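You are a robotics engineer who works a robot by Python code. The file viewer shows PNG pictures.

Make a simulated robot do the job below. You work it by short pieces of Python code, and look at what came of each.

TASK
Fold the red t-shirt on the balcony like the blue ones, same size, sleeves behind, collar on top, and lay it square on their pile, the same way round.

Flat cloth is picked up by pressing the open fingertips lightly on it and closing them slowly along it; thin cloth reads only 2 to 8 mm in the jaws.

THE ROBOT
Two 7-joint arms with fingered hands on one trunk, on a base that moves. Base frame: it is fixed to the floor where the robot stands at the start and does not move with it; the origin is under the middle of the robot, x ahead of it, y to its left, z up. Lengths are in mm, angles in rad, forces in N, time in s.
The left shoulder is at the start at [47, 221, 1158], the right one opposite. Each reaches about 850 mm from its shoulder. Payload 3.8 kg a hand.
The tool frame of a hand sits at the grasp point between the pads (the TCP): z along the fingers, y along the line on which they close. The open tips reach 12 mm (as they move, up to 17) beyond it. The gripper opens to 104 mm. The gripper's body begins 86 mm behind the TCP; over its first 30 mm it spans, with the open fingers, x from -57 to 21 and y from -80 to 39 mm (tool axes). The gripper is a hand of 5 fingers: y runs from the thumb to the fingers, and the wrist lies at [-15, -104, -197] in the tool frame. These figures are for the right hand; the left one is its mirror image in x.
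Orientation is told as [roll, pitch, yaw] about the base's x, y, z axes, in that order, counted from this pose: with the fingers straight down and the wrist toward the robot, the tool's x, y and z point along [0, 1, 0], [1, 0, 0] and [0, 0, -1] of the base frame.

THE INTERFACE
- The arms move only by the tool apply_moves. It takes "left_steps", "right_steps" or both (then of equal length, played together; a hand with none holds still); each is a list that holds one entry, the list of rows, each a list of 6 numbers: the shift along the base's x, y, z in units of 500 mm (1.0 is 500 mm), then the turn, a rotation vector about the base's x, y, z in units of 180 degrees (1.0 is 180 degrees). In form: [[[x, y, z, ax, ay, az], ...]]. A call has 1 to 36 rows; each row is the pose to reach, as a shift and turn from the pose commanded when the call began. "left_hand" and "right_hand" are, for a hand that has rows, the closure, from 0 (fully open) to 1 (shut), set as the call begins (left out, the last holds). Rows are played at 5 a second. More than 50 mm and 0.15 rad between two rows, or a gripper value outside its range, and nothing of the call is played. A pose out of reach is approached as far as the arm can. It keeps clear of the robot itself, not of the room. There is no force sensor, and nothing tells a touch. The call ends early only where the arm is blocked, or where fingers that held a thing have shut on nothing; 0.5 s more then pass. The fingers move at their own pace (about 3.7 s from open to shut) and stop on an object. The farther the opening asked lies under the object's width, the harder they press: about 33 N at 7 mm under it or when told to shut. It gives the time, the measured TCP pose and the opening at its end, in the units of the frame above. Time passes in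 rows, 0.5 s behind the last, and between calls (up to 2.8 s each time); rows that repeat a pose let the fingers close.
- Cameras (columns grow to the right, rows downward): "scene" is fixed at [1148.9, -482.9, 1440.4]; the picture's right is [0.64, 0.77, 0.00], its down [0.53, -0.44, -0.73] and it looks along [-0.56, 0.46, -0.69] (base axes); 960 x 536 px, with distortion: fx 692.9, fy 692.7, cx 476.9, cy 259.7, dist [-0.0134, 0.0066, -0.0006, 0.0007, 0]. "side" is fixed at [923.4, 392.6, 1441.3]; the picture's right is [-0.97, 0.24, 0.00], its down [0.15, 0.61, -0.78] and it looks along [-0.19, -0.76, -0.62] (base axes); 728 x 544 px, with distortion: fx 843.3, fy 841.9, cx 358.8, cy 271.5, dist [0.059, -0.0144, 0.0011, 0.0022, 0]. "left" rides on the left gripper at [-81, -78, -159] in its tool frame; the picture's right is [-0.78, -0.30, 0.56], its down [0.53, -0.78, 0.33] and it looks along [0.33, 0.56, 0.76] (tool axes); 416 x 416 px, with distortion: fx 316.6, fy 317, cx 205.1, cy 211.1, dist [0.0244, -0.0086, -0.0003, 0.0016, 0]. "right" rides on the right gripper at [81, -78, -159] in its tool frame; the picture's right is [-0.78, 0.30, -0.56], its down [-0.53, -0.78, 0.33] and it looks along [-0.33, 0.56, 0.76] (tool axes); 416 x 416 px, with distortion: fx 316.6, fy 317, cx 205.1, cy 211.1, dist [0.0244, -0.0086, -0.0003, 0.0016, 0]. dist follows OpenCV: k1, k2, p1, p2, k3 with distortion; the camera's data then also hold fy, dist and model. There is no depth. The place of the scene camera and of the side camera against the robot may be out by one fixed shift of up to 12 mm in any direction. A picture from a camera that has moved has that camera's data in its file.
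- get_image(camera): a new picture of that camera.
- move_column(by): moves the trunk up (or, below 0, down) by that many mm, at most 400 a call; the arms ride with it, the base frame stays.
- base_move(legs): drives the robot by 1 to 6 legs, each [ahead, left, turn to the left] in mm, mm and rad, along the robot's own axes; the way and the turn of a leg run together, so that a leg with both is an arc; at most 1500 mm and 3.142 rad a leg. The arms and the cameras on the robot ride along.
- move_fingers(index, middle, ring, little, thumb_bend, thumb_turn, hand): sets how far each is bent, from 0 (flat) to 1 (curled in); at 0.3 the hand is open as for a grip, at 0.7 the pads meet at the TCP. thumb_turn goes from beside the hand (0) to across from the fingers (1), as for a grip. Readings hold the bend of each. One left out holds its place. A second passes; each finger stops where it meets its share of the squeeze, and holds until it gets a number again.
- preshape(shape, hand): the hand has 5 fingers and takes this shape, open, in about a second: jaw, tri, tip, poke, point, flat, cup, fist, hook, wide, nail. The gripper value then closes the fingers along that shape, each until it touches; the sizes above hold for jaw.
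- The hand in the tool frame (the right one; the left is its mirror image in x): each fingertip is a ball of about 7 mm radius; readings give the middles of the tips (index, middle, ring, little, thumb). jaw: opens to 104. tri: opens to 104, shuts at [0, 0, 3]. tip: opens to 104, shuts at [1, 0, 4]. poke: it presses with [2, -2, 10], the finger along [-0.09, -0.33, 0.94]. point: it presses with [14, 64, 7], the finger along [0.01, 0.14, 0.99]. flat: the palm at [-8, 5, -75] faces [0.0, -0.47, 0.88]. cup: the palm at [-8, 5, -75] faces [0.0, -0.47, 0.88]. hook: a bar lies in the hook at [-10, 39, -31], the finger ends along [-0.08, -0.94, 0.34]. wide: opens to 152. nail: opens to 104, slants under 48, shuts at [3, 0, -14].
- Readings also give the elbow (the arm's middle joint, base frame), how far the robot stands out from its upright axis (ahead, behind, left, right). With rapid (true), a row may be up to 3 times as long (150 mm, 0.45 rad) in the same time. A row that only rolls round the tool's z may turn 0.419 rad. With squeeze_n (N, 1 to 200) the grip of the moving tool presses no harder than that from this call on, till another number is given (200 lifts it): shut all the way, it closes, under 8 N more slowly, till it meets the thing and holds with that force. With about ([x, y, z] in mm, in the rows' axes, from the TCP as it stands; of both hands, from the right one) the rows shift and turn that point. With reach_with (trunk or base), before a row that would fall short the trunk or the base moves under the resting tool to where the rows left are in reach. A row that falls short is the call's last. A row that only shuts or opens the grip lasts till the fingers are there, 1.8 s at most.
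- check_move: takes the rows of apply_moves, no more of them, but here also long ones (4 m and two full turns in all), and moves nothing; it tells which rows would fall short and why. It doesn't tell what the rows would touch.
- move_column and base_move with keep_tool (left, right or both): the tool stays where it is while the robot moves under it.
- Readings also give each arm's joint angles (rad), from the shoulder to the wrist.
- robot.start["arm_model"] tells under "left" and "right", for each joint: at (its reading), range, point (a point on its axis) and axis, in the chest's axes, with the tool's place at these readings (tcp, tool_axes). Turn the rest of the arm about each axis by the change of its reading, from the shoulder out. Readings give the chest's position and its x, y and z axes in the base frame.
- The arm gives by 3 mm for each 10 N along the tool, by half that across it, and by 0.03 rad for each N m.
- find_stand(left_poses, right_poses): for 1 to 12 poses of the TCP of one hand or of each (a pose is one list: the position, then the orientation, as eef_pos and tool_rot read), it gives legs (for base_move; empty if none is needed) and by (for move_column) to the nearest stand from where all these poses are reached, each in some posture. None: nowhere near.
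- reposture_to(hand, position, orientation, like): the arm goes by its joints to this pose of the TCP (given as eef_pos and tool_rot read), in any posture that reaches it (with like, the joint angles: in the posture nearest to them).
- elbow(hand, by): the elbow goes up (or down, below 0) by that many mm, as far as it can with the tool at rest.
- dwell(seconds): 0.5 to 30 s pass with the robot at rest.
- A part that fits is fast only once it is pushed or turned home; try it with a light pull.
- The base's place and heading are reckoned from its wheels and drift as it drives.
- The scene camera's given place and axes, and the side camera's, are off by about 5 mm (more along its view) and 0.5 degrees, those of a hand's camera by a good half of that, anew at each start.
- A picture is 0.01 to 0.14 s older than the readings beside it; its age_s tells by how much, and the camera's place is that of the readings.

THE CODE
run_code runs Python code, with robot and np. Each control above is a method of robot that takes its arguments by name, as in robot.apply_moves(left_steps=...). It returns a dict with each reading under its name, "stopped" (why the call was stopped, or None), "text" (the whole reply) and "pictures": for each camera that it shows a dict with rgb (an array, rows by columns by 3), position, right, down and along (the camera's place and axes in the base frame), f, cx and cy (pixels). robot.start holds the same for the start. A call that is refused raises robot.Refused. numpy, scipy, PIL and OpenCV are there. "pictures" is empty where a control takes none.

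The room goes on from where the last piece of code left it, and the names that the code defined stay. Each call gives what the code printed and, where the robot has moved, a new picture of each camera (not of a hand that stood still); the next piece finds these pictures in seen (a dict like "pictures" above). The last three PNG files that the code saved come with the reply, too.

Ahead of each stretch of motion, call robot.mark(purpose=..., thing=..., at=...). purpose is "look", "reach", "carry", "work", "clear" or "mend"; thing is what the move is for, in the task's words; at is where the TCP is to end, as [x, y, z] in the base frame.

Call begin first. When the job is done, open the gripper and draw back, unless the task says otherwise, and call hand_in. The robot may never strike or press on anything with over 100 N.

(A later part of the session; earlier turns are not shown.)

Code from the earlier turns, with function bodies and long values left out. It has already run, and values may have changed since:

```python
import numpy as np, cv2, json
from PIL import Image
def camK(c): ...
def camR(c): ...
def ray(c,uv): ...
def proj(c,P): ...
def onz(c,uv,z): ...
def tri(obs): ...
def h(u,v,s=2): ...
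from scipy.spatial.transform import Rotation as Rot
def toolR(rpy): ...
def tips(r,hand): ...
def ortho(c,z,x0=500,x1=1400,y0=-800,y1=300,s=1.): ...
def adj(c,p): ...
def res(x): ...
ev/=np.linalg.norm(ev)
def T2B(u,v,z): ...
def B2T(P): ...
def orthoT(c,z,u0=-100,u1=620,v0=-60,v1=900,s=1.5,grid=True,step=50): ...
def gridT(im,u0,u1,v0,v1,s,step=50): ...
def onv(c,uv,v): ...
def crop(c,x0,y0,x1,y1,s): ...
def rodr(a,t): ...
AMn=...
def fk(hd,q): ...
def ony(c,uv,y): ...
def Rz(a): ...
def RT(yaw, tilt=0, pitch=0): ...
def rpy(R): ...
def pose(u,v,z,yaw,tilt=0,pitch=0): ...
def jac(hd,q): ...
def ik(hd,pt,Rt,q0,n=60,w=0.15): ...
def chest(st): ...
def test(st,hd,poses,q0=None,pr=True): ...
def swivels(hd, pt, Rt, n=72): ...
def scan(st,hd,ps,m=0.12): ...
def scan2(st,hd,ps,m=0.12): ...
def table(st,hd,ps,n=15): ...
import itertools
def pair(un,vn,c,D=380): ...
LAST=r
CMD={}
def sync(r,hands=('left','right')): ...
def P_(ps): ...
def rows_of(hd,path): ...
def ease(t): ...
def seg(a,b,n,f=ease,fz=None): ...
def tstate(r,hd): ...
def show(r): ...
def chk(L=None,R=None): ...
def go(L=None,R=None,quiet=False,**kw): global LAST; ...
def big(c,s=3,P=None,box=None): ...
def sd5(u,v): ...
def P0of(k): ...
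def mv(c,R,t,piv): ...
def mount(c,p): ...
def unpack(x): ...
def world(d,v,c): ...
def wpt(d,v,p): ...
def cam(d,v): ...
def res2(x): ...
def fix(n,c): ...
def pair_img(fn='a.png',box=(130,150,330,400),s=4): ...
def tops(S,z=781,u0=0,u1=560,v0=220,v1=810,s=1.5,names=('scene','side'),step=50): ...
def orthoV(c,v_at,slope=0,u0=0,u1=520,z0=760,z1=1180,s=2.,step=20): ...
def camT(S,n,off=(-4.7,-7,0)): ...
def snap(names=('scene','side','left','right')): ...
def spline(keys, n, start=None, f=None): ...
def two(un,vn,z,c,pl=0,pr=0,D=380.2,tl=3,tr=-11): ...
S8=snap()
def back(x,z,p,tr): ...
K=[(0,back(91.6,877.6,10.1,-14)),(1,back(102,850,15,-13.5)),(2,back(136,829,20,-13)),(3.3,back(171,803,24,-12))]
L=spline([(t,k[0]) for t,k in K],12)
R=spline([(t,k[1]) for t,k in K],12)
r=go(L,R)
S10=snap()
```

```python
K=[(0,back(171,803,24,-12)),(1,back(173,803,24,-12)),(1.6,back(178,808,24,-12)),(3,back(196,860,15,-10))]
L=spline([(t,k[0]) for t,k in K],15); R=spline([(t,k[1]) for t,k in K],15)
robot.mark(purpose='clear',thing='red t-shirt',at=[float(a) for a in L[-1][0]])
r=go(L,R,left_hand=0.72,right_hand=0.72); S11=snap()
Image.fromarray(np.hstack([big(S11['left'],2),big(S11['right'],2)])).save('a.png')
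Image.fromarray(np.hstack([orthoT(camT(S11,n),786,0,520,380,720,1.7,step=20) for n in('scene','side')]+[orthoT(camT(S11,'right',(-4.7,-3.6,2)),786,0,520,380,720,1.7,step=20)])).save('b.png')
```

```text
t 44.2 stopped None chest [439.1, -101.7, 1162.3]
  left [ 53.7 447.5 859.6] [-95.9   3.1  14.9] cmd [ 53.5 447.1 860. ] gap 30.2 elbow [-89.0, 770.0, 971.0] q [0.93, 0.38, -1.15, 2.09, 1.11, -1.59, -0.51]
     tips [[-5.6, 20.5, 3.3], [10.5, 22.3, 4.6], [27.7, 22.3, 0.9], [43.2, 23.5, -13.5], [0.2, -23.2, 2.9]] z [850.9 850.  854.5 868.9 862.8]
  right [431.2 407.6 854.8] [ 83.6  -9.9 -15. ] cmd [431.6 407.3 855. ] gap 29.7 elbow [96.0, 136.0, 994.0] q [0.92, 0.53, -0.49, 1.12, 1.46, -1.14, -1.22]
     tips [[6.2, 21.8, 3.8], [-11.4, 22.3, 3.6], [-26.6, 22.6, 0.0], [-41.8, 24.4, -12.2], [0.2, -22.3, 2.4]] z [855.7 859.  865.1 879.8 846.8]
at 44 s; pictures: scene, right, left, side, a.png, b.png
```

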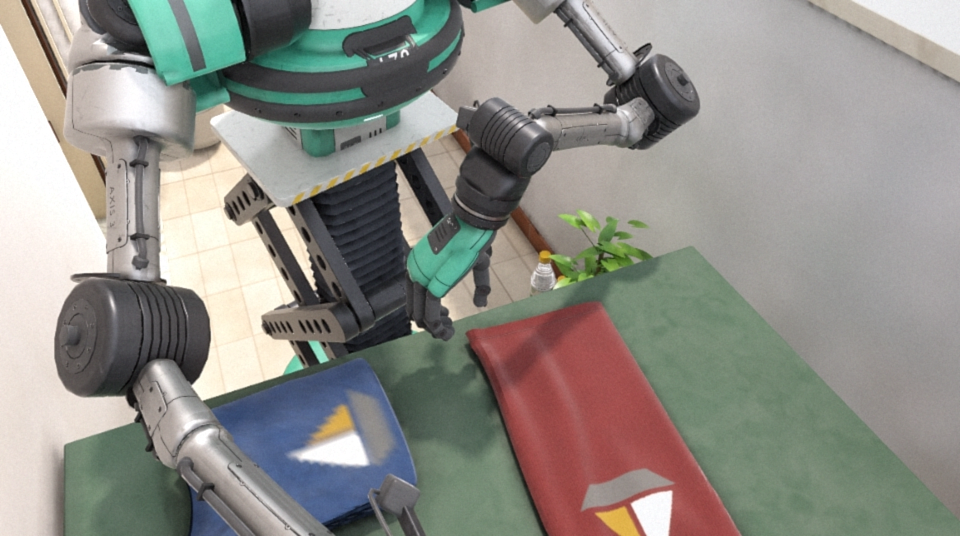

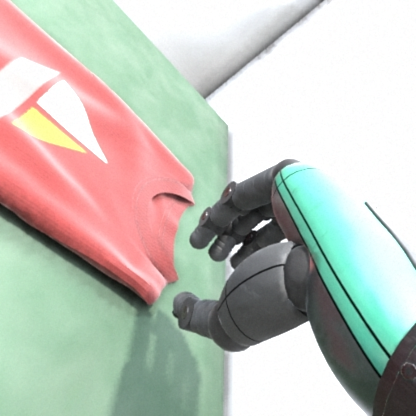

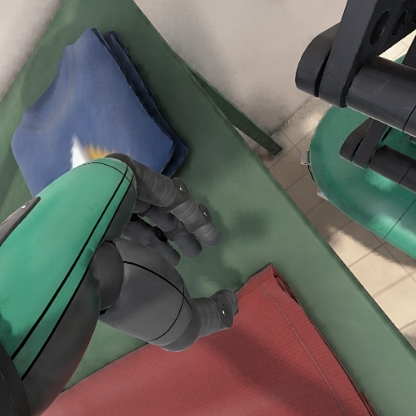

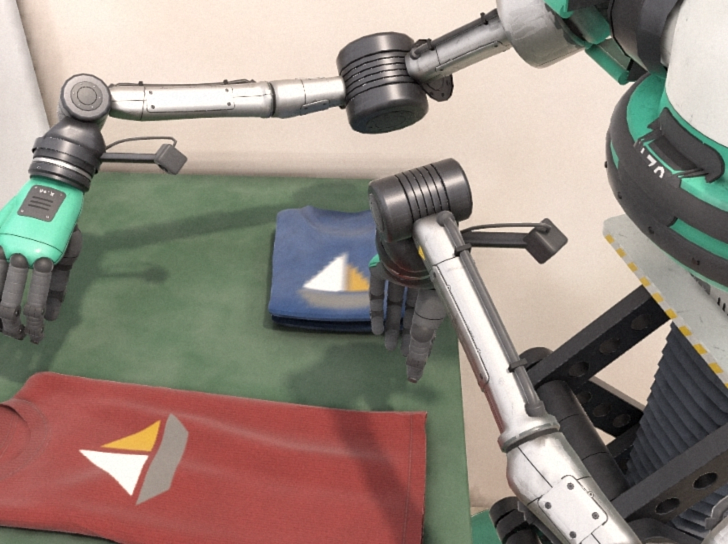

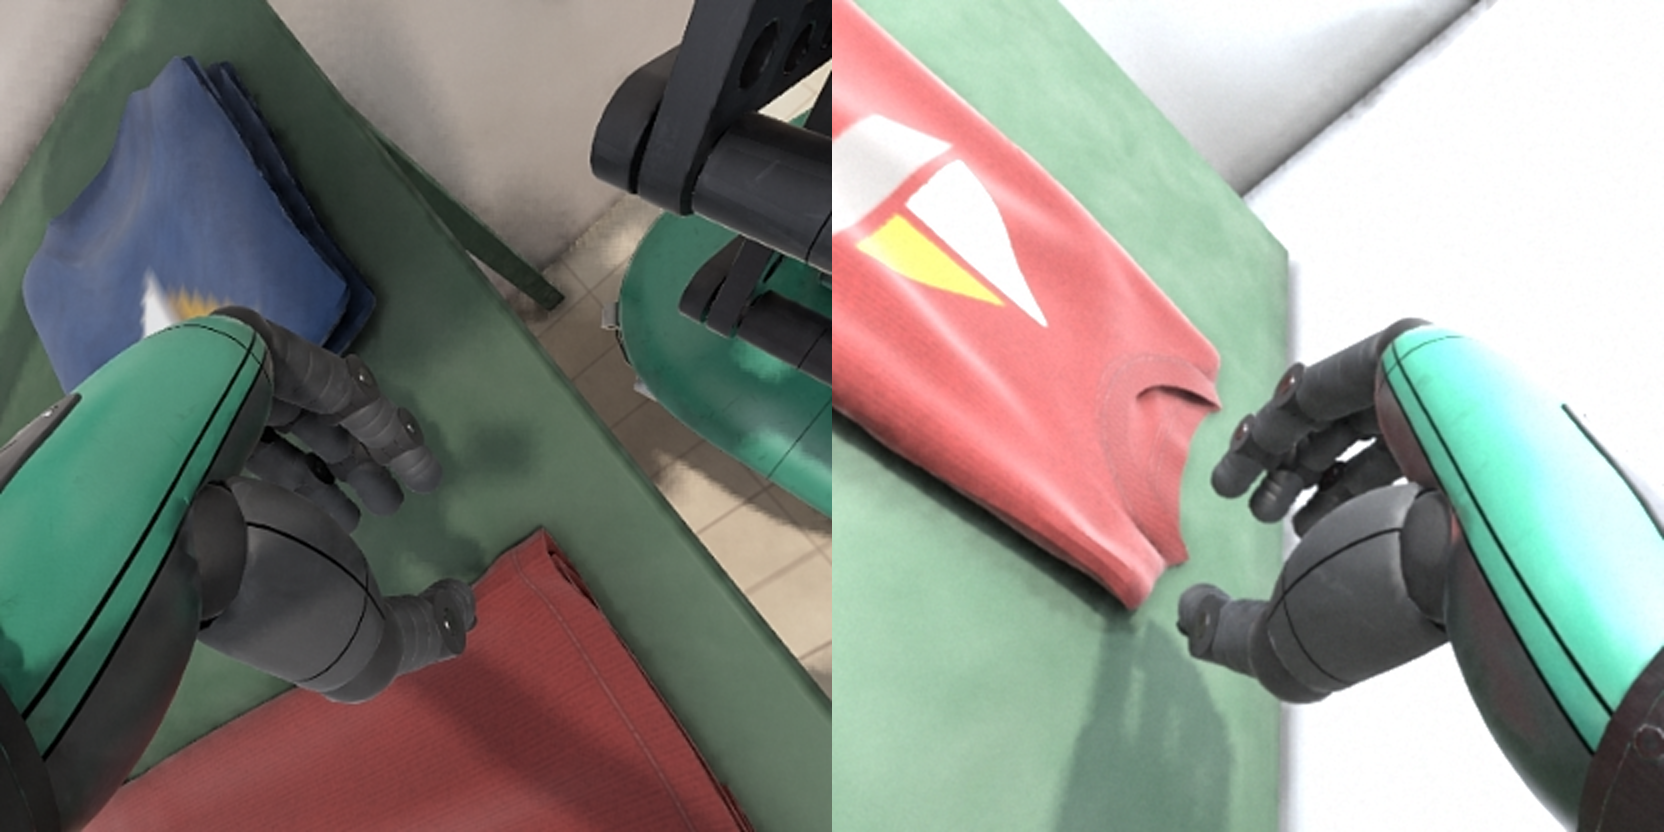

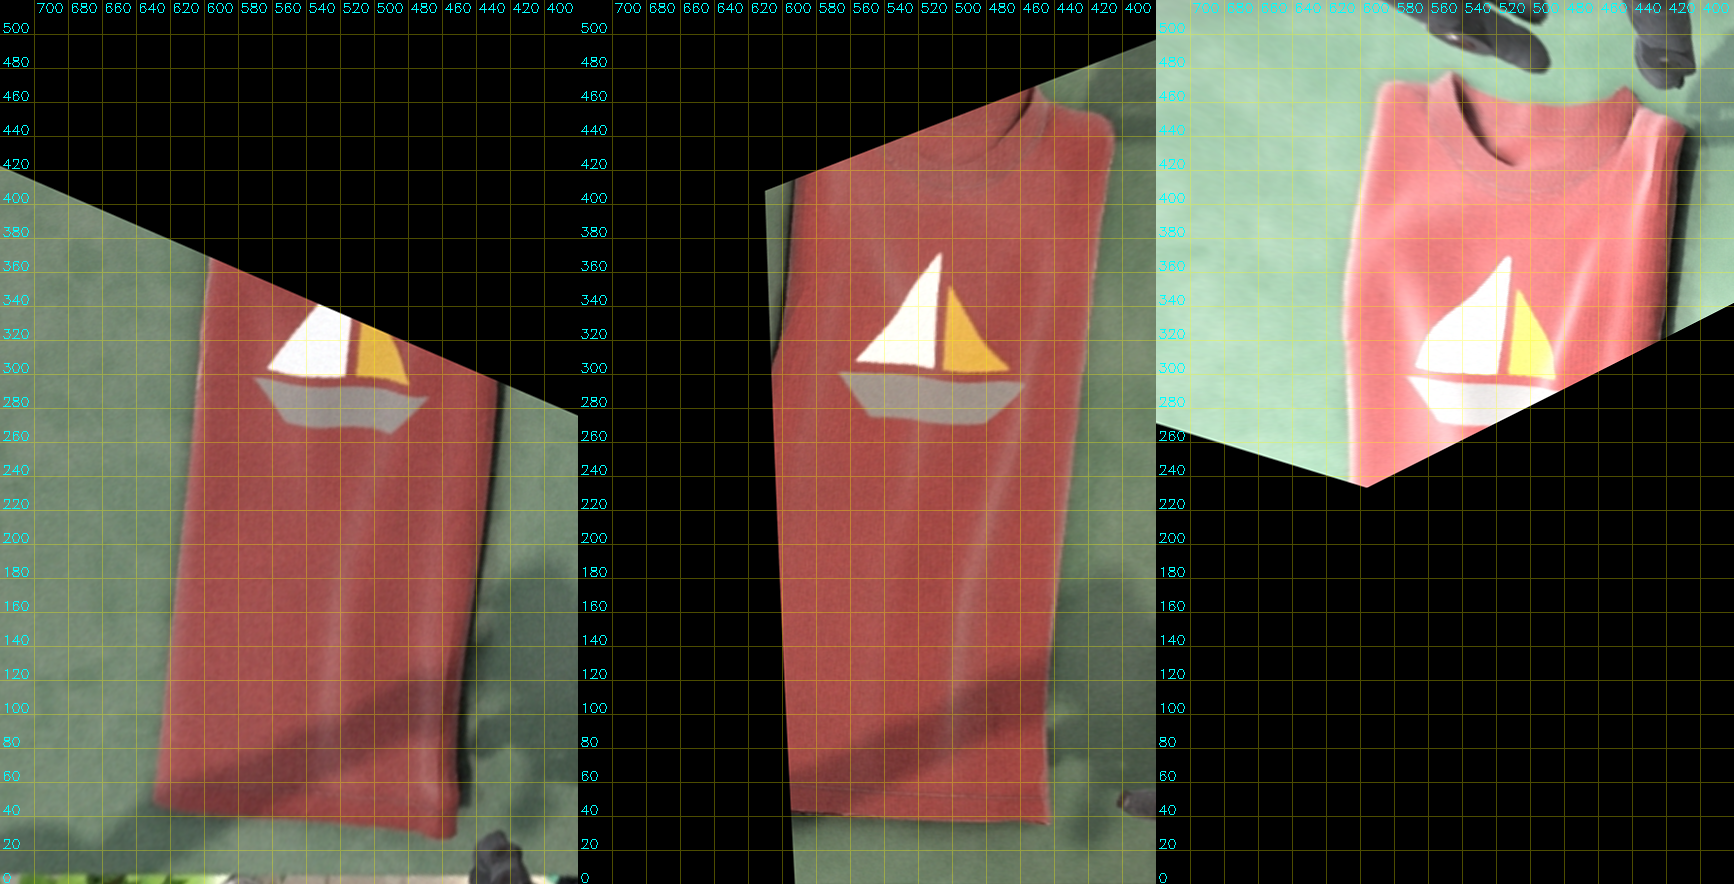

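```python
def ori(st,hd,ps): return RT(*ps[3:])[:,2]
print('R outward roll sign',RT(-6,-20)[:,2]@np.r_[ev,0],'L',RT(-6,12)[:,2]@np.r_[ev,0])
out=[]
RP=[(64,135,1050,-68,-28,-25),(62,230,945,-72,-25,-15),(60,328,842,-76,-22,-5)]
LP=[(202,135,1050,-92,8,-25),(198,328,842,-90,10,-10)]
for u,v,hg,dz in itertools.product([-250,-280,-310,-350],[440,470],[-10,-18,-26,-34,-42],[120,170,215]):
    st=(u,v,hg,dz)
    lm=min(table(st,'left',ps,8)[0].max() for ps in LP)
    if lm<0.15: continue
    A=[table(st,'right',ps,29) for ps in RP]
    sc=np.min([np.where(t[1]>80,t[0],-1) for t in A],0); k=sc.argmax()
    out.append((round(float(min(sc[k],lm)),2),st,round(-.5+.1*k,1),[(round(float(t[0][k]),2),int(t[2][k])) for t in A],round(float(lm),2),int((sc>.05).sum()),round(A[0][1].min())))
out.sort(reverse=True)
for o in out[:12]: print(o)
print(' '*41+'-.5  0    .5   1    1.5  2')
for st in [out[0][1],out[1][1],(-280,470,-26,215)]:
    print(st)
    for ps in RP: print('  R',scan2(st,'right',ps))
st=(-247,403,17,0); print(st)
print('  R',scan2(st,'right',(246,452,795,-3,-20))); print('  L',scan2(st,'left',(261,597,795,-9,12)))
st=(-247,403,17,215); print(st)
print('  R',scan2(st,'right',(246,452,1050,-3,-20))); print('  L',scan2(st,'left',(261,597,1050,-9,12)))
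```

```text
R outward roll sign -0.3401465211943725 L 0.2067727288213004
(0.15, (-250, 470, -10, 215), np.float64(-0.2), [(0.25, 2), (0.17, 6), (0.15, 2)], 0.44, 5, 26)
(0.14, (-350, 470, -10, 170), np.float64(2.3), [(0.16, 6), (0.19, 3), (0.14, 3)], 0.22, 4, 52)
(0.13, (-250, 470, -18, 215), np.float64(-0.1), [(0.3, 2), (0.14, 6), (0.13, 2)], 0.65, 4, 36)
(0.13, (-280, 470, -10, 215), np.float64(-0.1), [(0.3, 2), (0.13, 6), (0.14, 6)], 0.39, 5, 35)
(0.13, (-310, 470, -10, 170), np.float64(2.3), [(0.13, 6), (0.18, 3), (0.13, 3)], 0.37, 4, 37)
(0.12, (-280, 470, -18, 170), np.float64(2.3), [(0.12, 6), (0.2, 3), (0.12, 2)], 0.66, 3, 38)
(0.12, (-350, 470, -10, 120), np.float64(2.3), [(0.12, 6), (0.24, 3), (0.2, 3)], 0.29, 2, 45)
(0.12, (-350, 440, -10, 170), np.float64(2.3), [(0.13, 6), (0.21, 3), (0.12, 2)], 0.39, 2, 41)
(0.11, (-250, 470, -18, 170), np.float64(2.3), [(0.11, 6), (0.19, 3), (0.11, 3)], 0.69, 2, 28)
(0.11, (-250, 440, -10, 215), np.float64(-0.2), [(0.25, 2), (0.11, 6), (0.11, 2)], 0.55, 2, 17)
(0.11, (-280, 470, -10, 170), np.float64(2.3), [(0.11, 3), (0.16, 3), (0.12, 3)], 0.43, 2, 27)
(0.11, (-310, 470, -18, 120), np.float64(2.3), [(0.11, 6), (0.23, 6), (0.14, 2)], 0.65, 1, 42)
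                                         -.5  0    .5   1    1.5  2
(-250, 470, -10, 215)
  R (64, 135, 1050, -68, -28, -25)       .0123210...................00 minv 26
  R (62, 230, 945, -72, -25, -15)        .01110..................01111 minv 102
  R (60, 328, 842, -76, -22, -5)         .00110............00112232110 minv 192
(-350, 470, -10, 170)
  R (64, 135, 1050, -68, -28, -25)       ..012210...................01 minv 52
  R (62, 230, 945, -72, -25, -15)        ...010..................01121 minv 129
  R (60, 328, 842, -76, -22, -5)         ....0000..........00111223221 minv 227
(-280, 470, -26, 215)
  R (64, 135, 1050, -68, -28, -25)       ..01222110................011 minv 60
  R (62, 230, 945, -72, -25, -15)        ...01100...............001221 minv 142
  R (60, 328, 842, -76, -22, -5)         ......0001111111111111100.... minv 250
(-247, 403, 17, 0)
  R (246, 452, 795, -3, -20)             ...01222211111111111223344332 minv 184
  L (261, 597, 795, -9, 12)              ...11234456677777888887654321 minv 506
(-247, 403, 17, 215)
  R (246, 452, 1050, -3, -20)            ...012111000....0001122334432 minv 182
  L (261, 597, 1050, -9, 12)             ...01233455566667777777654322 minv 501
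at 44 s; pictures: none, as the robot has not moved
```

```python
for RP in [[(64,135,1050,-58,-35,-20),(62,230,945,-60,-35,-10),(60,328,842,-62,-30,0)],[(64,135,1050,-65,-45,-25),(62,230,945,-65,-45,-15),(60,328,842,-68,-35,0)]]:
  out=[]
  for u,v,hg,dz in itertools.product([-250,-280,-310,-350],[480],[-10,-18,-26,-34],[60,120,170,215]):
    st=(u,v,hg,dz)
    lm=min(table(st,'left',ps,8)[0].max() for ps in LP)
    if lm<0.15: continue
    A=[table(st,'right',ps,29) for ps in RP]
    sc=np.min([np.where(t[1]>80,t[0],-1) for t in A],0); sc[20:]=-1; k=sc.argmax()
    out.append((round(float(min(sc[k],lm)),2),st,round(-.5+.1*float(k),1),[(round(float(t[0][k]),2),int(t[2][k])) for t in A],round(float(lm),2),int((sc>.05).sum()),round(A[0][1].min())))
  out.sort(reverse=True)
  for o in out[:6]: print(o)
  print(' '*41+'-.5  0    .5   1    1.5  2')
  for st in [out[0][1],(-290,480,-24,200)]:
    print(st)
    for ps in RP: print('  R',scan2(st,'right',ps))
```

```text
(0.16, (-250, 480, -10, 215), -0.2, [(0.25, 2), (0.22, 6), (0.16, 2)], 0.4, 4, 25)
(0.16, (-280, 480, -10, 215), -0.1, [(0.31, 2), (0.18, 6), (0.16, 2)], 0.35, 5, 33)
(0.14, (-250, 480, -18, 215), -0.1, [(0.31, 2), (0.19, 6), (0.14, 2)], 0.62, 4, 35)
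(0.14, (-310, 480, -10, 215), 0.0, [(0.32, 6), (0.14, 6), (0.16, 2)], 0.27, 4, 43)
(0.12, (-250, 480, -26, 215), 0.1, [(0.29, 6), (0.12, 6), (0.14, 2)], 0.83, 4, 47)
(0.12, (-280, 480, -18, 215), 0.0, [(0.33, 6), (0.16, 6), (0.12, 2)], 0.58, 3, 45)
                                         -.5  0    .5   1    1.5  2
(-250, 480, -10, 215)
  R (64, 135, 1050, -58, -35, -20)       .01232210.................W10 minv 25
  R (62, 230, 945, -60, -35, -10)        .01210..................01110 minv 107
  R (60, 328, 842, -62, -30, 0)          .0011100..........00112232110 minv 195
(-290, 480, -24, 200)
  R (64, 135, 1050, -58, -35, -20)       ..012222100..............0112 minv 56
  R (62, 230, 945, -60, -35, -10)        ...01110...............001221 minv 143
  R (60, 328, 842, -62, -30, 0)          .....0001110000011111111100.. minv 244
(0.11, (-250, 480, -10, 215), -0.2, [(0.23, 2), (0.14, 6), (0.11, 6)], 0.4, 3, 48)
(0.1, (-280, 480, -10, 215), -0.1, [(0.28, 2), (0.1, 6), (0.11, 6)], 0.35, 2, 58)
(0.08, (-250, 480, -18, 215), -0.1, [(0.28, 2), (0.11, 6), (0.08, 2)], 0.62, 2, 59)
(0.07, (-310, 480, -10, 215), 0.0, [(0.25, 6), (0.07, 6), (0.1, 2)], 0.27, 2, 70)
(0.05, (-250, 480, -10, 170), -0.3, [(0.12, 2), (0.11, 2), (0.05, 2)], 0.44, 1, 40)
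(0.05, (-280, 480, -18, 215), 0.0, [(0.27, 6), (0.08, 6), (0.05, 2)], 0.58, 0, 71)
                                         -.5  0    .5   1    1.5  2
(-250, 480, -10, 215)
  R (64, 135, 1050, -65, -45, -25)       .0122210....................0 minv 48
  R (62, 230, 945, -65, -45, -15)        .0110.....................010 minv 137
  R (60, 328, 842, -68, -35, 0)          ..0100.............0011222210 minv 214
(-290, 480, -24, 200)
  R (64, 135, 1050, -65, -45, -25)       ...012210...................0 minv 83
  R (62, 230, 945, -65, -45, -15)        ....010..................0011 minv 180
  R (60, 328, 842, -68, -35, 0)          .........000000111100000..... minv 283
at 44 s; pictures: none, as the robot has not moved
```

```python
LP=[(202,135,1050,-90,-8,-25),(198,328,842,-88,-10,-15)]
for RP in [[(64,135,1050,-75,25,-25),(62,230,945,-78,25,-20),(60,328,842,-82,22,-15)],[(64,135,1050,-70,32,-20),(62,230,945,-74,30,-15),(60,328,842,-78,28,-10)]]:
  out=[]
  for u,v,hg,dz in itertools.product([-250,-290,-330],[440,475],[0,-10,-20,-30],[0,70,140,210]):
    st=(u,v,hg,dz)
    lm=min(table(st,'left',ps,8)[0].max() for ps in LP)
    if lm<0.15: continue
    A=[table(st,'right',ps,29) for ps in RP]
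    sc=np.min([np.where(t[1]>80,t[0],-1) for t in A],0); k=sc.argmax()
    out.append((round(float(min(sc[k],lm)),2),st,round(-.5+.1*float(k),1),[(round(float(t[0][k]),2),int(t[2][k])) for t in A],round(float(lm),2),int((sc>.05).sum()),round(A[0][1].min())))
  out.sort(reverse=True)
  for o in out[:7]: print(o)
  print(' '*41+'-.5  0    .5   1    1.5  2')
  for st in [out[0][1],(-280,475,-20,180),(-280,475,-25,140)]:
    print(st)
    for ps in RP: print('  R',scan2(st,'right',ps))
    for ps in LP: print('  L',scan2(st,'left',ps))
st=(-247,403,17,0); print(st)
print('  R',scan2(st,'right',(246,452,795,-3,20))); print('  L',scan2(st,'left',(261,597,795,-9,-12)))
st=(-247,403,17,180); print(st)
print('  R',scan2(st,'right',(246,452,1050,-3,20))); print('  L',scan2(st,'left',(261,597,1050,-9,-12)))
```

```text
(0.33, (-290, 475, -20, 210), 0.1, [(0.33, 4), (0.45, 6), (0.35, 2)], 0.59, 12, 9)
(0.33, (-290, 475, -30, 210), 0.4, [(0.4, 6), (0.34, 6), (0.33, 6)], 0.83, 14, 24)
(0.32, (-250, 475, -30, 210), 0.0, [(0.32, 4), (0.5, 2), (0.33, 2)], 0.93, 14, 13)
(0.32, (-330, 475, -20, 210), 0.3, [(0.43, 6), (0.36, 6), (0.32, 2)], 0.46, 12, 20)
(0.31, (-250, 440, -30, 210), 0.2, [(0.34, 4), (0.33, 6), (0.31, 6)], 0.95, 13, -3)
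(0.31, (-290, 475, -30, 140), 0.1, [(0.32, 4), (0.4, 6), (0.31, 2)], 0.93, 11, 12)
(0.3, (-330, 475, -20, 140), 0.1, [(0.33, 4), (0.37, 6), (0.3, 2)], 0.58, 10, 9)
                                         -.5  0    .5   1    1.5  2
(-290, 475, -20, 210)
  R (64, 135, 1050, -75, 25, -25)        .1223333332211WW........W.... minv 9
  R (62, 230, 945, -78, 25, -20)         112344433221100...........010 minv 87
  R (60, 328, 842, -82, 22, -15)         0112233322211111110.......0.. minv 197
  L (202, 135, 1050, -90, -8, -25)       ...001122334445555555420...12 minv 476
  L (198, 328, 842, -88, -10, -15)       11223344555667777875431....11 minv 555
(-280, 475, -20, 180)
  R (64, 135, 1050, -75, 25, -25)        .1222222222110............... minv 1
  R (62, 230, 945, -78, 25, -20)         1223443321100.............010 minv 77
  R (60, 328, 842, -82, 22, -15)         01223332211000...........010. minv 181
  L (202, 135, 1050, -90, -8, -25)       ....01122334455566666542...12 minv 470
  L (198, 328, 842, -88, -10, -15)       011233445566778889875420...11 minv 549
(-280, 475, -25, 140)
  R (64, 135, 1050, -75, 25, -25)        .012222222110............W... minv 2
  R (62, 230, 945, -78, 25, -20)         012334322110...............01 minv 74
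  R (60, 328, 842, -82, 22, -15)         011223221100..............00. minv 173
  L (202, 135, 1050, -90, -8, -25)       ...0122334556667778887641..12 minv 456
  L (198, 328, 842, -88, -10, -15)       012234456677899999987642...21 minv 537
(0.41, (-330, 475, -30, 210), 0.7, [(0.47, 6), (0.41, 6), (0.41, 2)], 0.78, 13, 13)
(0.36, (-330, 440, -20, 210), 0.3, [(0.36, 4), (0.46, 6), (0.37, 2)], 0.61, 11, -21)
(0.35, (-290, 475, -30, 210), 0.1, [(0.35, 4), (0.53, 2), (0.38, 2)], 0.83, 13, 2)
(0.35, (-290, 440, -30, 210), 0.3, [(0.35, 4), (0.48, 6), (0.37, 2)], 0.94, 12, -17)
(0.35, (-330, 475, -20, 210), 0.1, [(0.35, 4), (0.51, 2), (0.37, 2)], 0.46, 12, -3)
(0.35, (-330, 475, -30, 140), 0.2, [(0.35, 4), (0.48, 2), (0.35, 2)], 0.84, 12, 2)
(0.34, (-330, 440, -30, 140), 0.4, [(0.36, 4), (0.34, 6), (0.34, 2)], 0.94, 11, -17)
                                         -.5  0    .5   1    1.5  2
(-330, 475, -30, 210)
  R (64, 135, 1050, -70, 32, -20)        .01233444444444WWWWWWWWWWW... minv 13
  R (62, 230, 945, -74, 30, -15)         01123344554443332222210...... minv 88
  R (60, 328, 842, -78, 28, -10)         .01122233333443322110........ minv 197
  L (202, 135, 1050, -90, -8, -25)       00112334455666777886532...022 minv 462
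  L (198, 328, 842, -88, -10, -15)       22334455667778899865421....12 minv 542
(-280, 475, -20, 180)
  R (64, 135, 1050, -70, 32, -20)        .111111111111WWWWWWWWWWWW.... minv -20
  R (62, 230, 945, -74, 30, -15)         1233444443322111WWWWW....0100 minv 51
  R (60, 328, 842, -78, 28, -10)         122344443322211110.....0110.. minv 150
  L (202, 135, 1050, -90, -8, -25)       ....01122334455566666542...12 minv 470
  L (198, 328, 842, -88, -10, -15)       011233445566778889875420...11 minv 549
(-280, 475, -25, 140)
  R (64, 135, 1050, -70, 32, -20)        .011111111111WWWWWWWWWWWWW... minv -19
  R (62, 230, 945, -74, 30, -15)         1223333333221100W....W.....01 minv 48
  R (60, 328, 842, -78, 28, -10)         1223344332211110000.....00100 minv 143
  L (202, 135, 1050, -90, -8, -25)       ...0122334556667778887641..12 minv 456
  L (198, 328, 842, -88, -10, -15)       012234456677899999987642...21 minv 537
(-247, 403, 17, 0)
  R (246, 452, 795, -3, 20)              .01223444444444WWWWWWW444211. minv 56
  L (261, 597, 795, -9, -12)             ..012334566788888888887654321 minv 538
(-247, 403, 17, 180)
  R (246, 452, 1050, -3, 20)             ..0123333333333WWWWWWWWW33210 minv 50
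  L (261, 597, 1050, -9, -12)            ..012234556677777777777654321 minv 534
at 44 s; pictures: none, as the robot has not moved
```

```python
def track(hd,q,path,pc,Rc,W=np.ones(7),sub=3):
    q=np.array(q,float); rg=AMn[hd]['rng']; out=[]
    for p,R in path:
        pt=Rc.T@(p-pc); Rt=Rc.T@R
        for it in range(sub+3):
            p0,R0_,P,J=jac(hd,q); e=np.r_[(pt-p0)/300.,Rot.from_matrix(Rt@R0_.T).as_rotvec()]
            if it<sub: e=e/(sub-it)
            Wi=np.diag(1/W); dq=Wi@J.T@np.linalg.solve(J@Wi@J.T+1e-5*np.eye(6),e)
            bad=((q+dq<rg[:,0]+.05)&(dq<0))|((q+dq>rg[:,1]-.05)&(dq>0))
            if bad.any():
                Wi=np.diag(np.where(bad,1e-4,1/W)); dq=Wi@J.T@np.linalg.solve(J@Wi@J.T+1e-4*np.eye(6),e)
            q=q+dq
        p0,R0_,P,J=jac(hd,q); out.append((q.copy(),B2T(pc+Rc@P[3]),np.minimum(q-rg[:,0],rg[:,1]-q),np.linalg.norm(pt-p0)))
    return out
def chestnow(r=None):
    r=r or LAST; return np.array(r['chest position']),np.array(r['chest axes']).T
pc,Rc=chestnow()
logs={'left':[((283.6,691.5,1021.6,17.3,0,0),[1.19,0.47,-0.73,1.71,0.62,-1.71,0.72]),((70,444,845,-90,4),[0.79,0.5,-1.05,2.08,1.19,-1.33,-0.63]),((70,446,793,-90,2),[0.73,0.5,-1.09,1.98,1.17,-1.25,-0.72]),((66,405,1145,-92,4),[1.55,0.22,-0.87,1.93,1.75,-1.6,-0.21]),((74,642,958,-96,3),[0.91,0.91,-0.66,2.05,1.8,-1.6,-1.01]),((56,472,803,-96,3,24),[0.92,0.39,-1.28,2.02,0.96,-1.59,-0.53])],
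'right':[((338.2,320.6,1095.3,16.8,0,0),[1.11,0.71,-0.37,1.9,0.82,-1.89,0.52]),((445,440,845,90,-12),[1.1,0.37,-0.61,0.92,1.19,-1.23,-1.19]),((450,442,788,90,-6.5),[1.23,0.2,-0.58,0.41,1.24,-1.18,-1.44]),((446,393,1140,88,-10),[1.65,0.39,-0.56,0.81,1.23,-1.71,-0.99]),((452,602,953,84,-15),[1.5,-0.05,-0.72,0.46,1.04,-1.12,-0.96]),((434,432,798,84,-12,-24),[0.86,0.4,-0.39,0.9,1.57,-1.07,-1.55])]}
for hd in logs:
    for (a,qa),(b,qb) in zip(logs[hd],logs[hd][1:]):
        o=track(hd,qa,seg(P_(a),P_(b),20),pc,Rc)[-1]; print(hd,(o[0]-qb).round(2).tolist(),o[1].round(),B2T(pc+Rc@fk(hd,qb)[2][3]).round())
```

```text
left [0.02, 0.01, -0.02, 0.0, 0.01, 0.01, 0.01] [-129.  796.  958.] [-132.  793.  954.]
left [0.0, -0.0, -0.0, 0.0, -0.01, -0.01, 0.0] [-144.  789.  944.] [-144.  789.  943.]
left [-0.13, -0.13, 0.13, -0.0, -0.13, -0.17, 0.02] [   7.  721. 1098.] [  -2.  754. 1133.]
left [0.03, 0.02, -0.03, -0.0, 0.02, 0.02, -0.0] [-185.  887. 1042.] [-184.  884. 1036.]
left [0.0, 0.0, -0.0, 0.0, 0.01, 0.0, 0.0] [-94. 771. 966.] [-95. 771. 966.]
right [0.0, -0.0, 0.01, 0.0, -0.0, -0.0, 0.0] [ 122.  193. 1020.] [ 122.  192. 1020.]
right [-0.0, 0.0, -0.02, 0.02, 0.0, -0.0, 0.02] [ 133.  244. 1048.] [ 133.  245. 1048.]
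right [-0.0, -0.0, 0.01, -0.0, 0.0, 0.0, -0.0] [ 156.  196. 1167.] [ 156.  196. 1169.]
right [-0.01, 0.01, 0.0, 0.01, 0.0, -0.0, -0.01] [ 131.  321. 1119.] [ 130.  324. 1121.]
right [-0.01, -0.02, 0.03, -0.0, -0.03, -0.02, -0.01] [ 86. 171. 970.] [ 87. 167. 972.]
at 44 s; pictures: none, as the robot has not moved
```

```python
def sim_all(stB,dzc,zl,RP,LP,qs=None,verbose=True):
    pc,Rc=chestnow(); q={hd:np.array(LAST[hd+'_joint angles']) for hd in('left','right')}
    pick={'left':(261,597,797,-9,-12),'right':(246,453,793,-3,20)}
    res={}
    for hd in q:
        a=P_(pick[hd]); hov=(a[0]+[0,0,60],a[1]); up=(a[0]+[0,0,zl],a[1])
        o=track(hd,q[hd],seg(CMD[hd],hov,20)+seg(hov,a,4)+seg(a,up,6),pc,Rc)
        if verbose: print(hd,'pick: el',o[23][1].round(),'minv',min(t[1][1] for t in o).round(),'marg',min(t[2].min() for t in o).round(2),o[-1][0].round(2).tolist())
        pc2,Rc2=chest((*stB,dzc)); p,R,P,_=fk(hd,o[-1][0]); cur=(pc2+Rc2@p,Rc2@R)
        if verbose: print('   after turn: tcp',B2T(cur[0]).round(),'el',B2T(pc2+Rc2@P[3]).round())
        W=RP if hd=='right' else LP; path=seg(cur,P_(W[0]),14)
        for x,y in zip(W,W[1:]): path+=seg(P_(x),P_(y),6,f=lambda t:t)
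        o=track(hd,o[-1][0],path,pc2,Rc2)
        for i in [13]+list(range(19,len(o),6)):
            if verbose: print('   ',i,'el',o[i][1].round(),'marg %.2f j%d err %.1f'%(o[i][2].min(),o[i][2].argmin()+1,o[i][3]),o[i][0].round(2).tolist())
RP=[(64,135,1050,-75,25,-25),(62,230,945,-78,25,-20),(60,328,842,-82,22,-15)]
LP=[(205,135,1050,-90,-8,-25),(203,230,945,-89,-10,-20),(201,328,842,-88,-10,-15)]
sim_all((-300,475,-25),200,60,RP,LP)
```

```text
left pick: el [-139.  784.  943.] minv 770.0 marg 0.42 [0.79, 0.47, -0.72, 1.73, 0.76, -1.24, 0.38]
   after turn: tcp [ 206.  279. 1058.] el [  50.  682. 1158.]
    13 el [  47.  581. 1168.] marg 0.54 j2 err 0.0 [0.92, 0.14, -0.72, 1.12, 1.35, -0.87, -0.75]
    19 el [  25.  641. 1134.] marg 0.70 j2 err 0.0 [0.72, 0.3, -0.69, 1.17, 1.44, -0.88, -0.91]
    25 el [   3.  679. 1118.] marg 0.78 j2 err 0.0 [0.58, 0.38, -0.64, 1.05, 1.54, -0.88, -1.19]
right pick: el [-62. 130. 884.] minv 82.0 marg 0.35 [0.3, 0.36, -0.45, 2.16, 0.09, -1.49, 1.05]
   after turn: tcp [  99.  182. 1054.] el [-323.  141. 1089.]
    13 el [-350.  190. 1072.] marg 0.40 j6 err 0.0 [0.15, 0.26, -0.67, 2.11, -0.88, -1.61, 1.66]
    19 el [-349.  243. 1065.] marg 0.43 j6 err 0.0 [0.08, 0.11, -0.85, 1.8, -1.01, -1.58, 1.95]
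    25 el [-311.  309. 1072.] marg 0.26 j2 err 0.0 [0.11, -0.15, -0.93, 1.29, -1.06, -1.55, 2.23]
at 44 s; pictures: none, as the robot has not moved
```

```python
robot.mark(purpose='reach',thing='red t-shirt, both edges at half its length',at=[float(a) for a in T2B(261,597,797)])
r=robot.preshape(shape='tip',hand='left'); r=robot.preshape(shape='tip',hand='right'); LAST=r; show(r); print(r['left_bend'],r['right_bend'])
pc,Rc=chestnow()
for mid in [(345,450,885,40,5,-5),(360,470,880,35,8,-5),(350,470,870,45,5,-5)]:
    R=spline([(0,back(196,860,15,-10)[1]),(1,mid),(2,(246,452,852,-3,20,0))],18,f=ease)
    o=track('right',LAST['right_joint angles'],R,pc,Rc); print(mid,min(t[1][1] for t in o).round(),o[-1][1].round(),o[-1][0].round(2).tolist())
```

```text
t 46.0 stopped None chest [439.1, -101.9, 1162.4]
  left [ 53.9 447.5 859.3] [-95.9   3.1  14.9] cmd [ 53.5 447.1 860. ] gap 102.6 elbow [-89.0, 770.0, 971.0] q [0.93, 0.38, -1.15, 2.09, 1.11, -1.59, -0.51]
     tips [[0.3, 58.5, 2.9], [9.1, -3.8, -46.6], [24.9, -6.1, -54.3], [36.2, -7.6, -60.6], [0.2, -59.2, 2.1]] z [841.5 905.7 914.6 921.7 872.5]
  right [431.8 407.4 855.1] [ 83.6 -10.  -15.1] cmd [431.6 407.3 855. ] gap 92.9 elbow [96.0, 136.0, 994.0] q [0.92, 0.53, -0.49, 1.11, 1.46, -1.15, -1.22]
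     tips [[-0.8, 57.9, 3.9], [-8.6, -3.7, -43.9], [-25.4, -7.1, -53.6], [-36.1, -8.5, -56.3], [0.3, -58.6, 2.2]] z [866.4 897.4 908.6 912.7 837.9]
[0.31, 0.93, 0.95, 0.96, 0.3, 0.97] [0.31, 0.91, 0.94, 0.93, 0.35, 0.98]
(345, 450, 885, 40, 5, -5) 109.0 [-13. 110. 909.] [0.38, 0.51, -0.56, 2.16, 0.17, -1.46, 1.2]
(360, 470, 880, 35, 8, -5) 110.0 [-13. 110. 909.] [0.38, 0.51, -0.56, 2.16, 0.17, -1.46, 1.2]
(350, 470, 870, 45, 5, -5) 112.0 [-15. 112. 908.] [0.38, 0.5, -0.55, 2.16, 0.16, -1.46, 1.19]
at 46 s; pictures: scene, right, left, side
```

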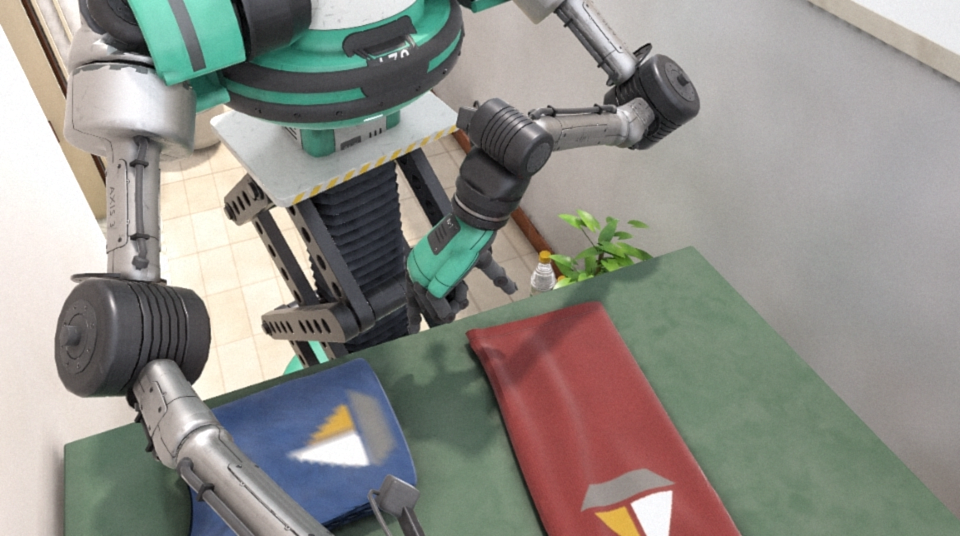

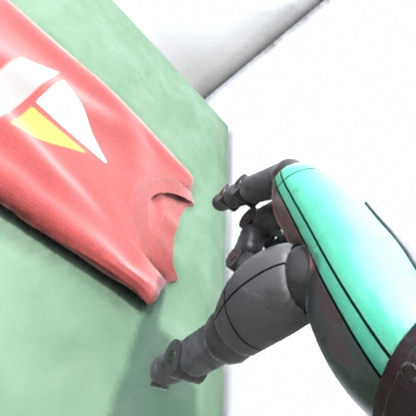

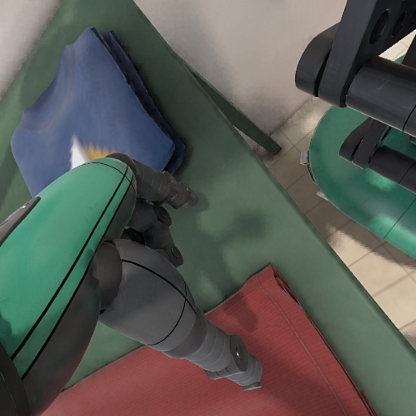

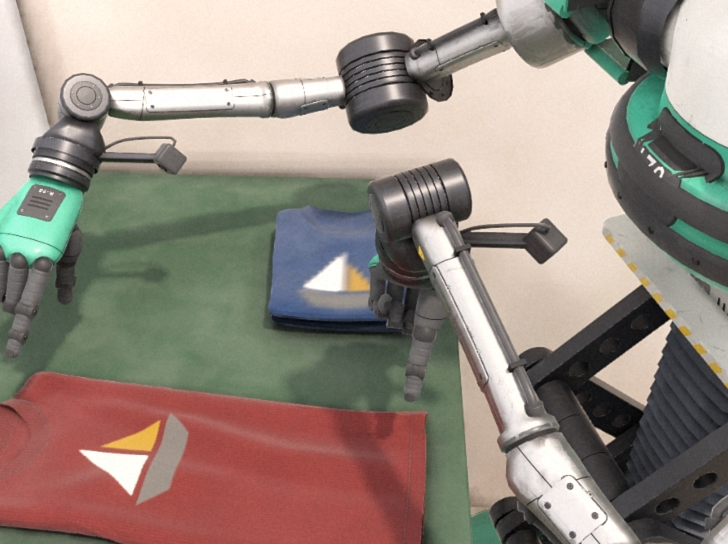

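```python
def spheres(hd,ps):
    sg=1 if hd=='right' else -1
    pts_=np.array([[85,-84,-168,22],[45,-80,-170,12],[-15,-104,-197,52],[-15,-60,-140,42],[-15,-20,-100,38],[0,15,-70,24],[-35,15,-65,24],[3,35,-30,14],[0,30,0,10],[0,-30,0,10],[5,-45,-60,20]],float)
    Q=pts_[:,:3]*[sg,1,1]; return ps[0]+Q@ps[1].T,pts_[:,3]
def gapHH(a,b):
    A,ra=spheres('left',a); B,rb=spheres('right',b); return (np.linalg.norm(A[:,None]-B[None],axis=2)-ra[:,None]-rb[None]).min()
R=spline([(0,back(196,860,15,-10)[1]),(1,(350,462,870,45,5,-5)),(2,(246,452,838,-5,19,0))],18,f=ease)
L=spline([(0,back(196,860,15,-10)[0]),(1,(150,545,875,-52,-6,6)),(2,(261,597,842,-7,-12,0))],18,f=ease)
print([round(gapHH(a,b)) for a,b in zip(L,R)])
rr=robot.check_move(left_steps=rows_of('left',L),right_steps=rows_of('right',R)); print(rr['text'])
if rr['text'].startswith('every row') and min(gapHH(a,b) for a,b in zip(L,R))>12:
    r=go(L,R,left_hand=0.5,right_hand=0.5)
```

```text
[215, 204, 189, 171, 152, 133, 118, 104, 95, 92, 93, 88, 67, 50, 39, 33, 31, 31]
every row is in reach
left fingertips at the last pose, as now bent (base frame): [[1026.0, -88.0, 839.0], [977.0, -45.0, 886.0], [981.0, -28.0, 890.0], [985.0, -17.0, 894.0], [918.0, -40.0, 840.0]]
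right fingertips at the last pose, as now bent (base frame): [[971.0, -219.0, 835.0], [904.0, -219.0, 879.0], [895.0, -234.0, 883.0], [888.0, -246.0, 884.0], [862.0, -175.0, 836.0]]
t 52.2 stopped None chest [439.0, -101.9, 1162.9]
  left [261.6 596.8 841.2] [ -6.9 -12.    0.2] cmd [261. 597. 842.] gap 51.0 elbow [-130.0, 791.0, 955.0] q [0.77, 0.47, -0.74, 1.72, 0.73, -1.2, 0.42]
     tips [[-0.4, 33.1, 4.6], [9.1, -3.8, -46.6], [24.9, -6.1, -54.3], [36.3, -7.9, -62.1], [0.2, -34.2, 2.7]] z [836.7 884.9 889.2 894.4 838.7]
  right [246.7 452.3 838.2] [-5.1 18.8 -0. ] cmd [246. 452. 838.] gap 52.7 elbow [-16.0, 115.0, 907.0] q [0.38, 0.49, -0.58, 2.13, 0.11, -1.47, 1.23]
     tips [[0.7, 32.3, 4.0], [-9.2, -3.9, -47.3], [-25.2, -6.4, -55.2], [-37.1, -9.2, -62.2], [0.0, -33.6, 2.0]] z [834.6 880.  882.3 885.1 836.3]
at 52 s; pictures: scene, right, left, side
```

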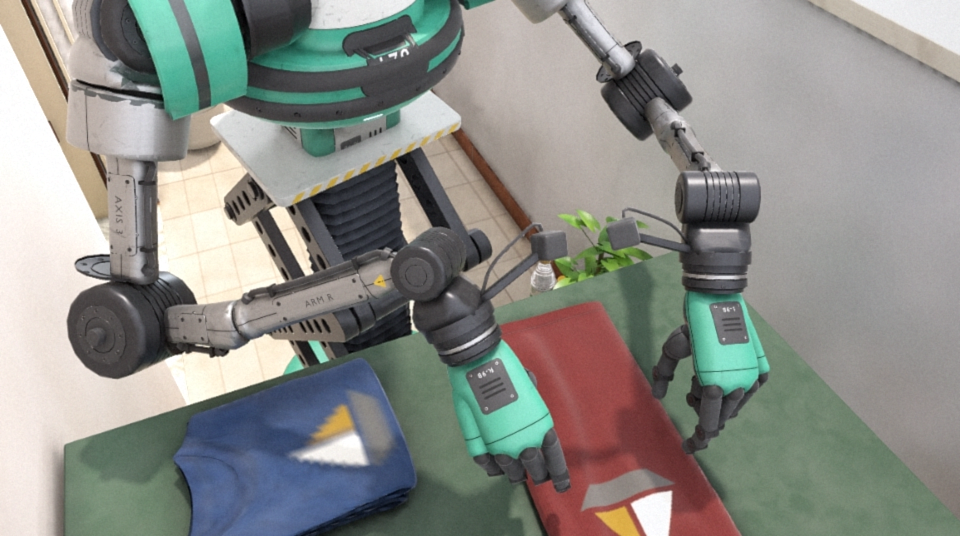

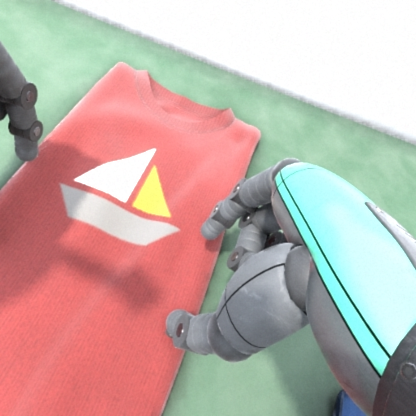

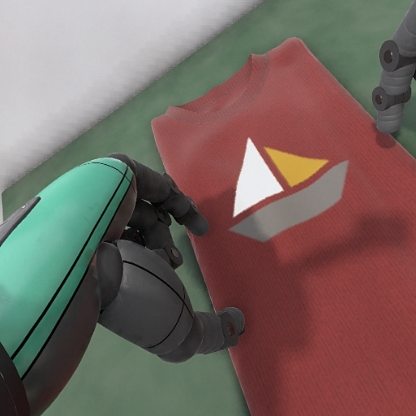

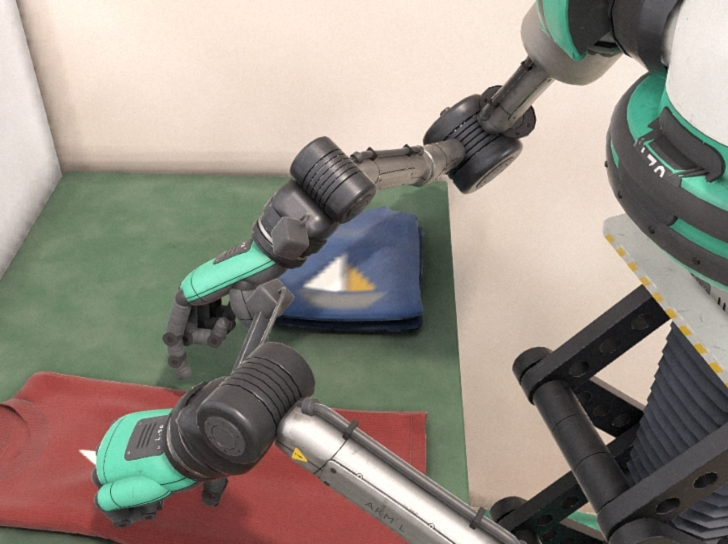

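```python
S12=snap(); R12=LAST
Image.fromarray(np.hstack([big(fix('left',S12['left']),4,tips(R12,'left'),box=(130,20,416,360))[:, :],np.zeros((1360,8,3),np.uint8),big(S11['side'],5,box=(0,300,150,544)+()) [:1220].repeat(1,0).__class__(shape=(1360,4,3),dtype=np.uint8)*0])).save('a.png')
Image.fromarray(big(fix('right',S12['right']),4,tips(R12,'right'),box=(0,40,300,380))).save('b.png')
Image.fromarray(np.hstack([big(S11['side'],5,box=(0,360,200,544)),big(S11['scene'],5,box=(570,352,700,536))])).save('c.png')
```

```text
at 52 s; pictures: a.png, b.png, c.png
```

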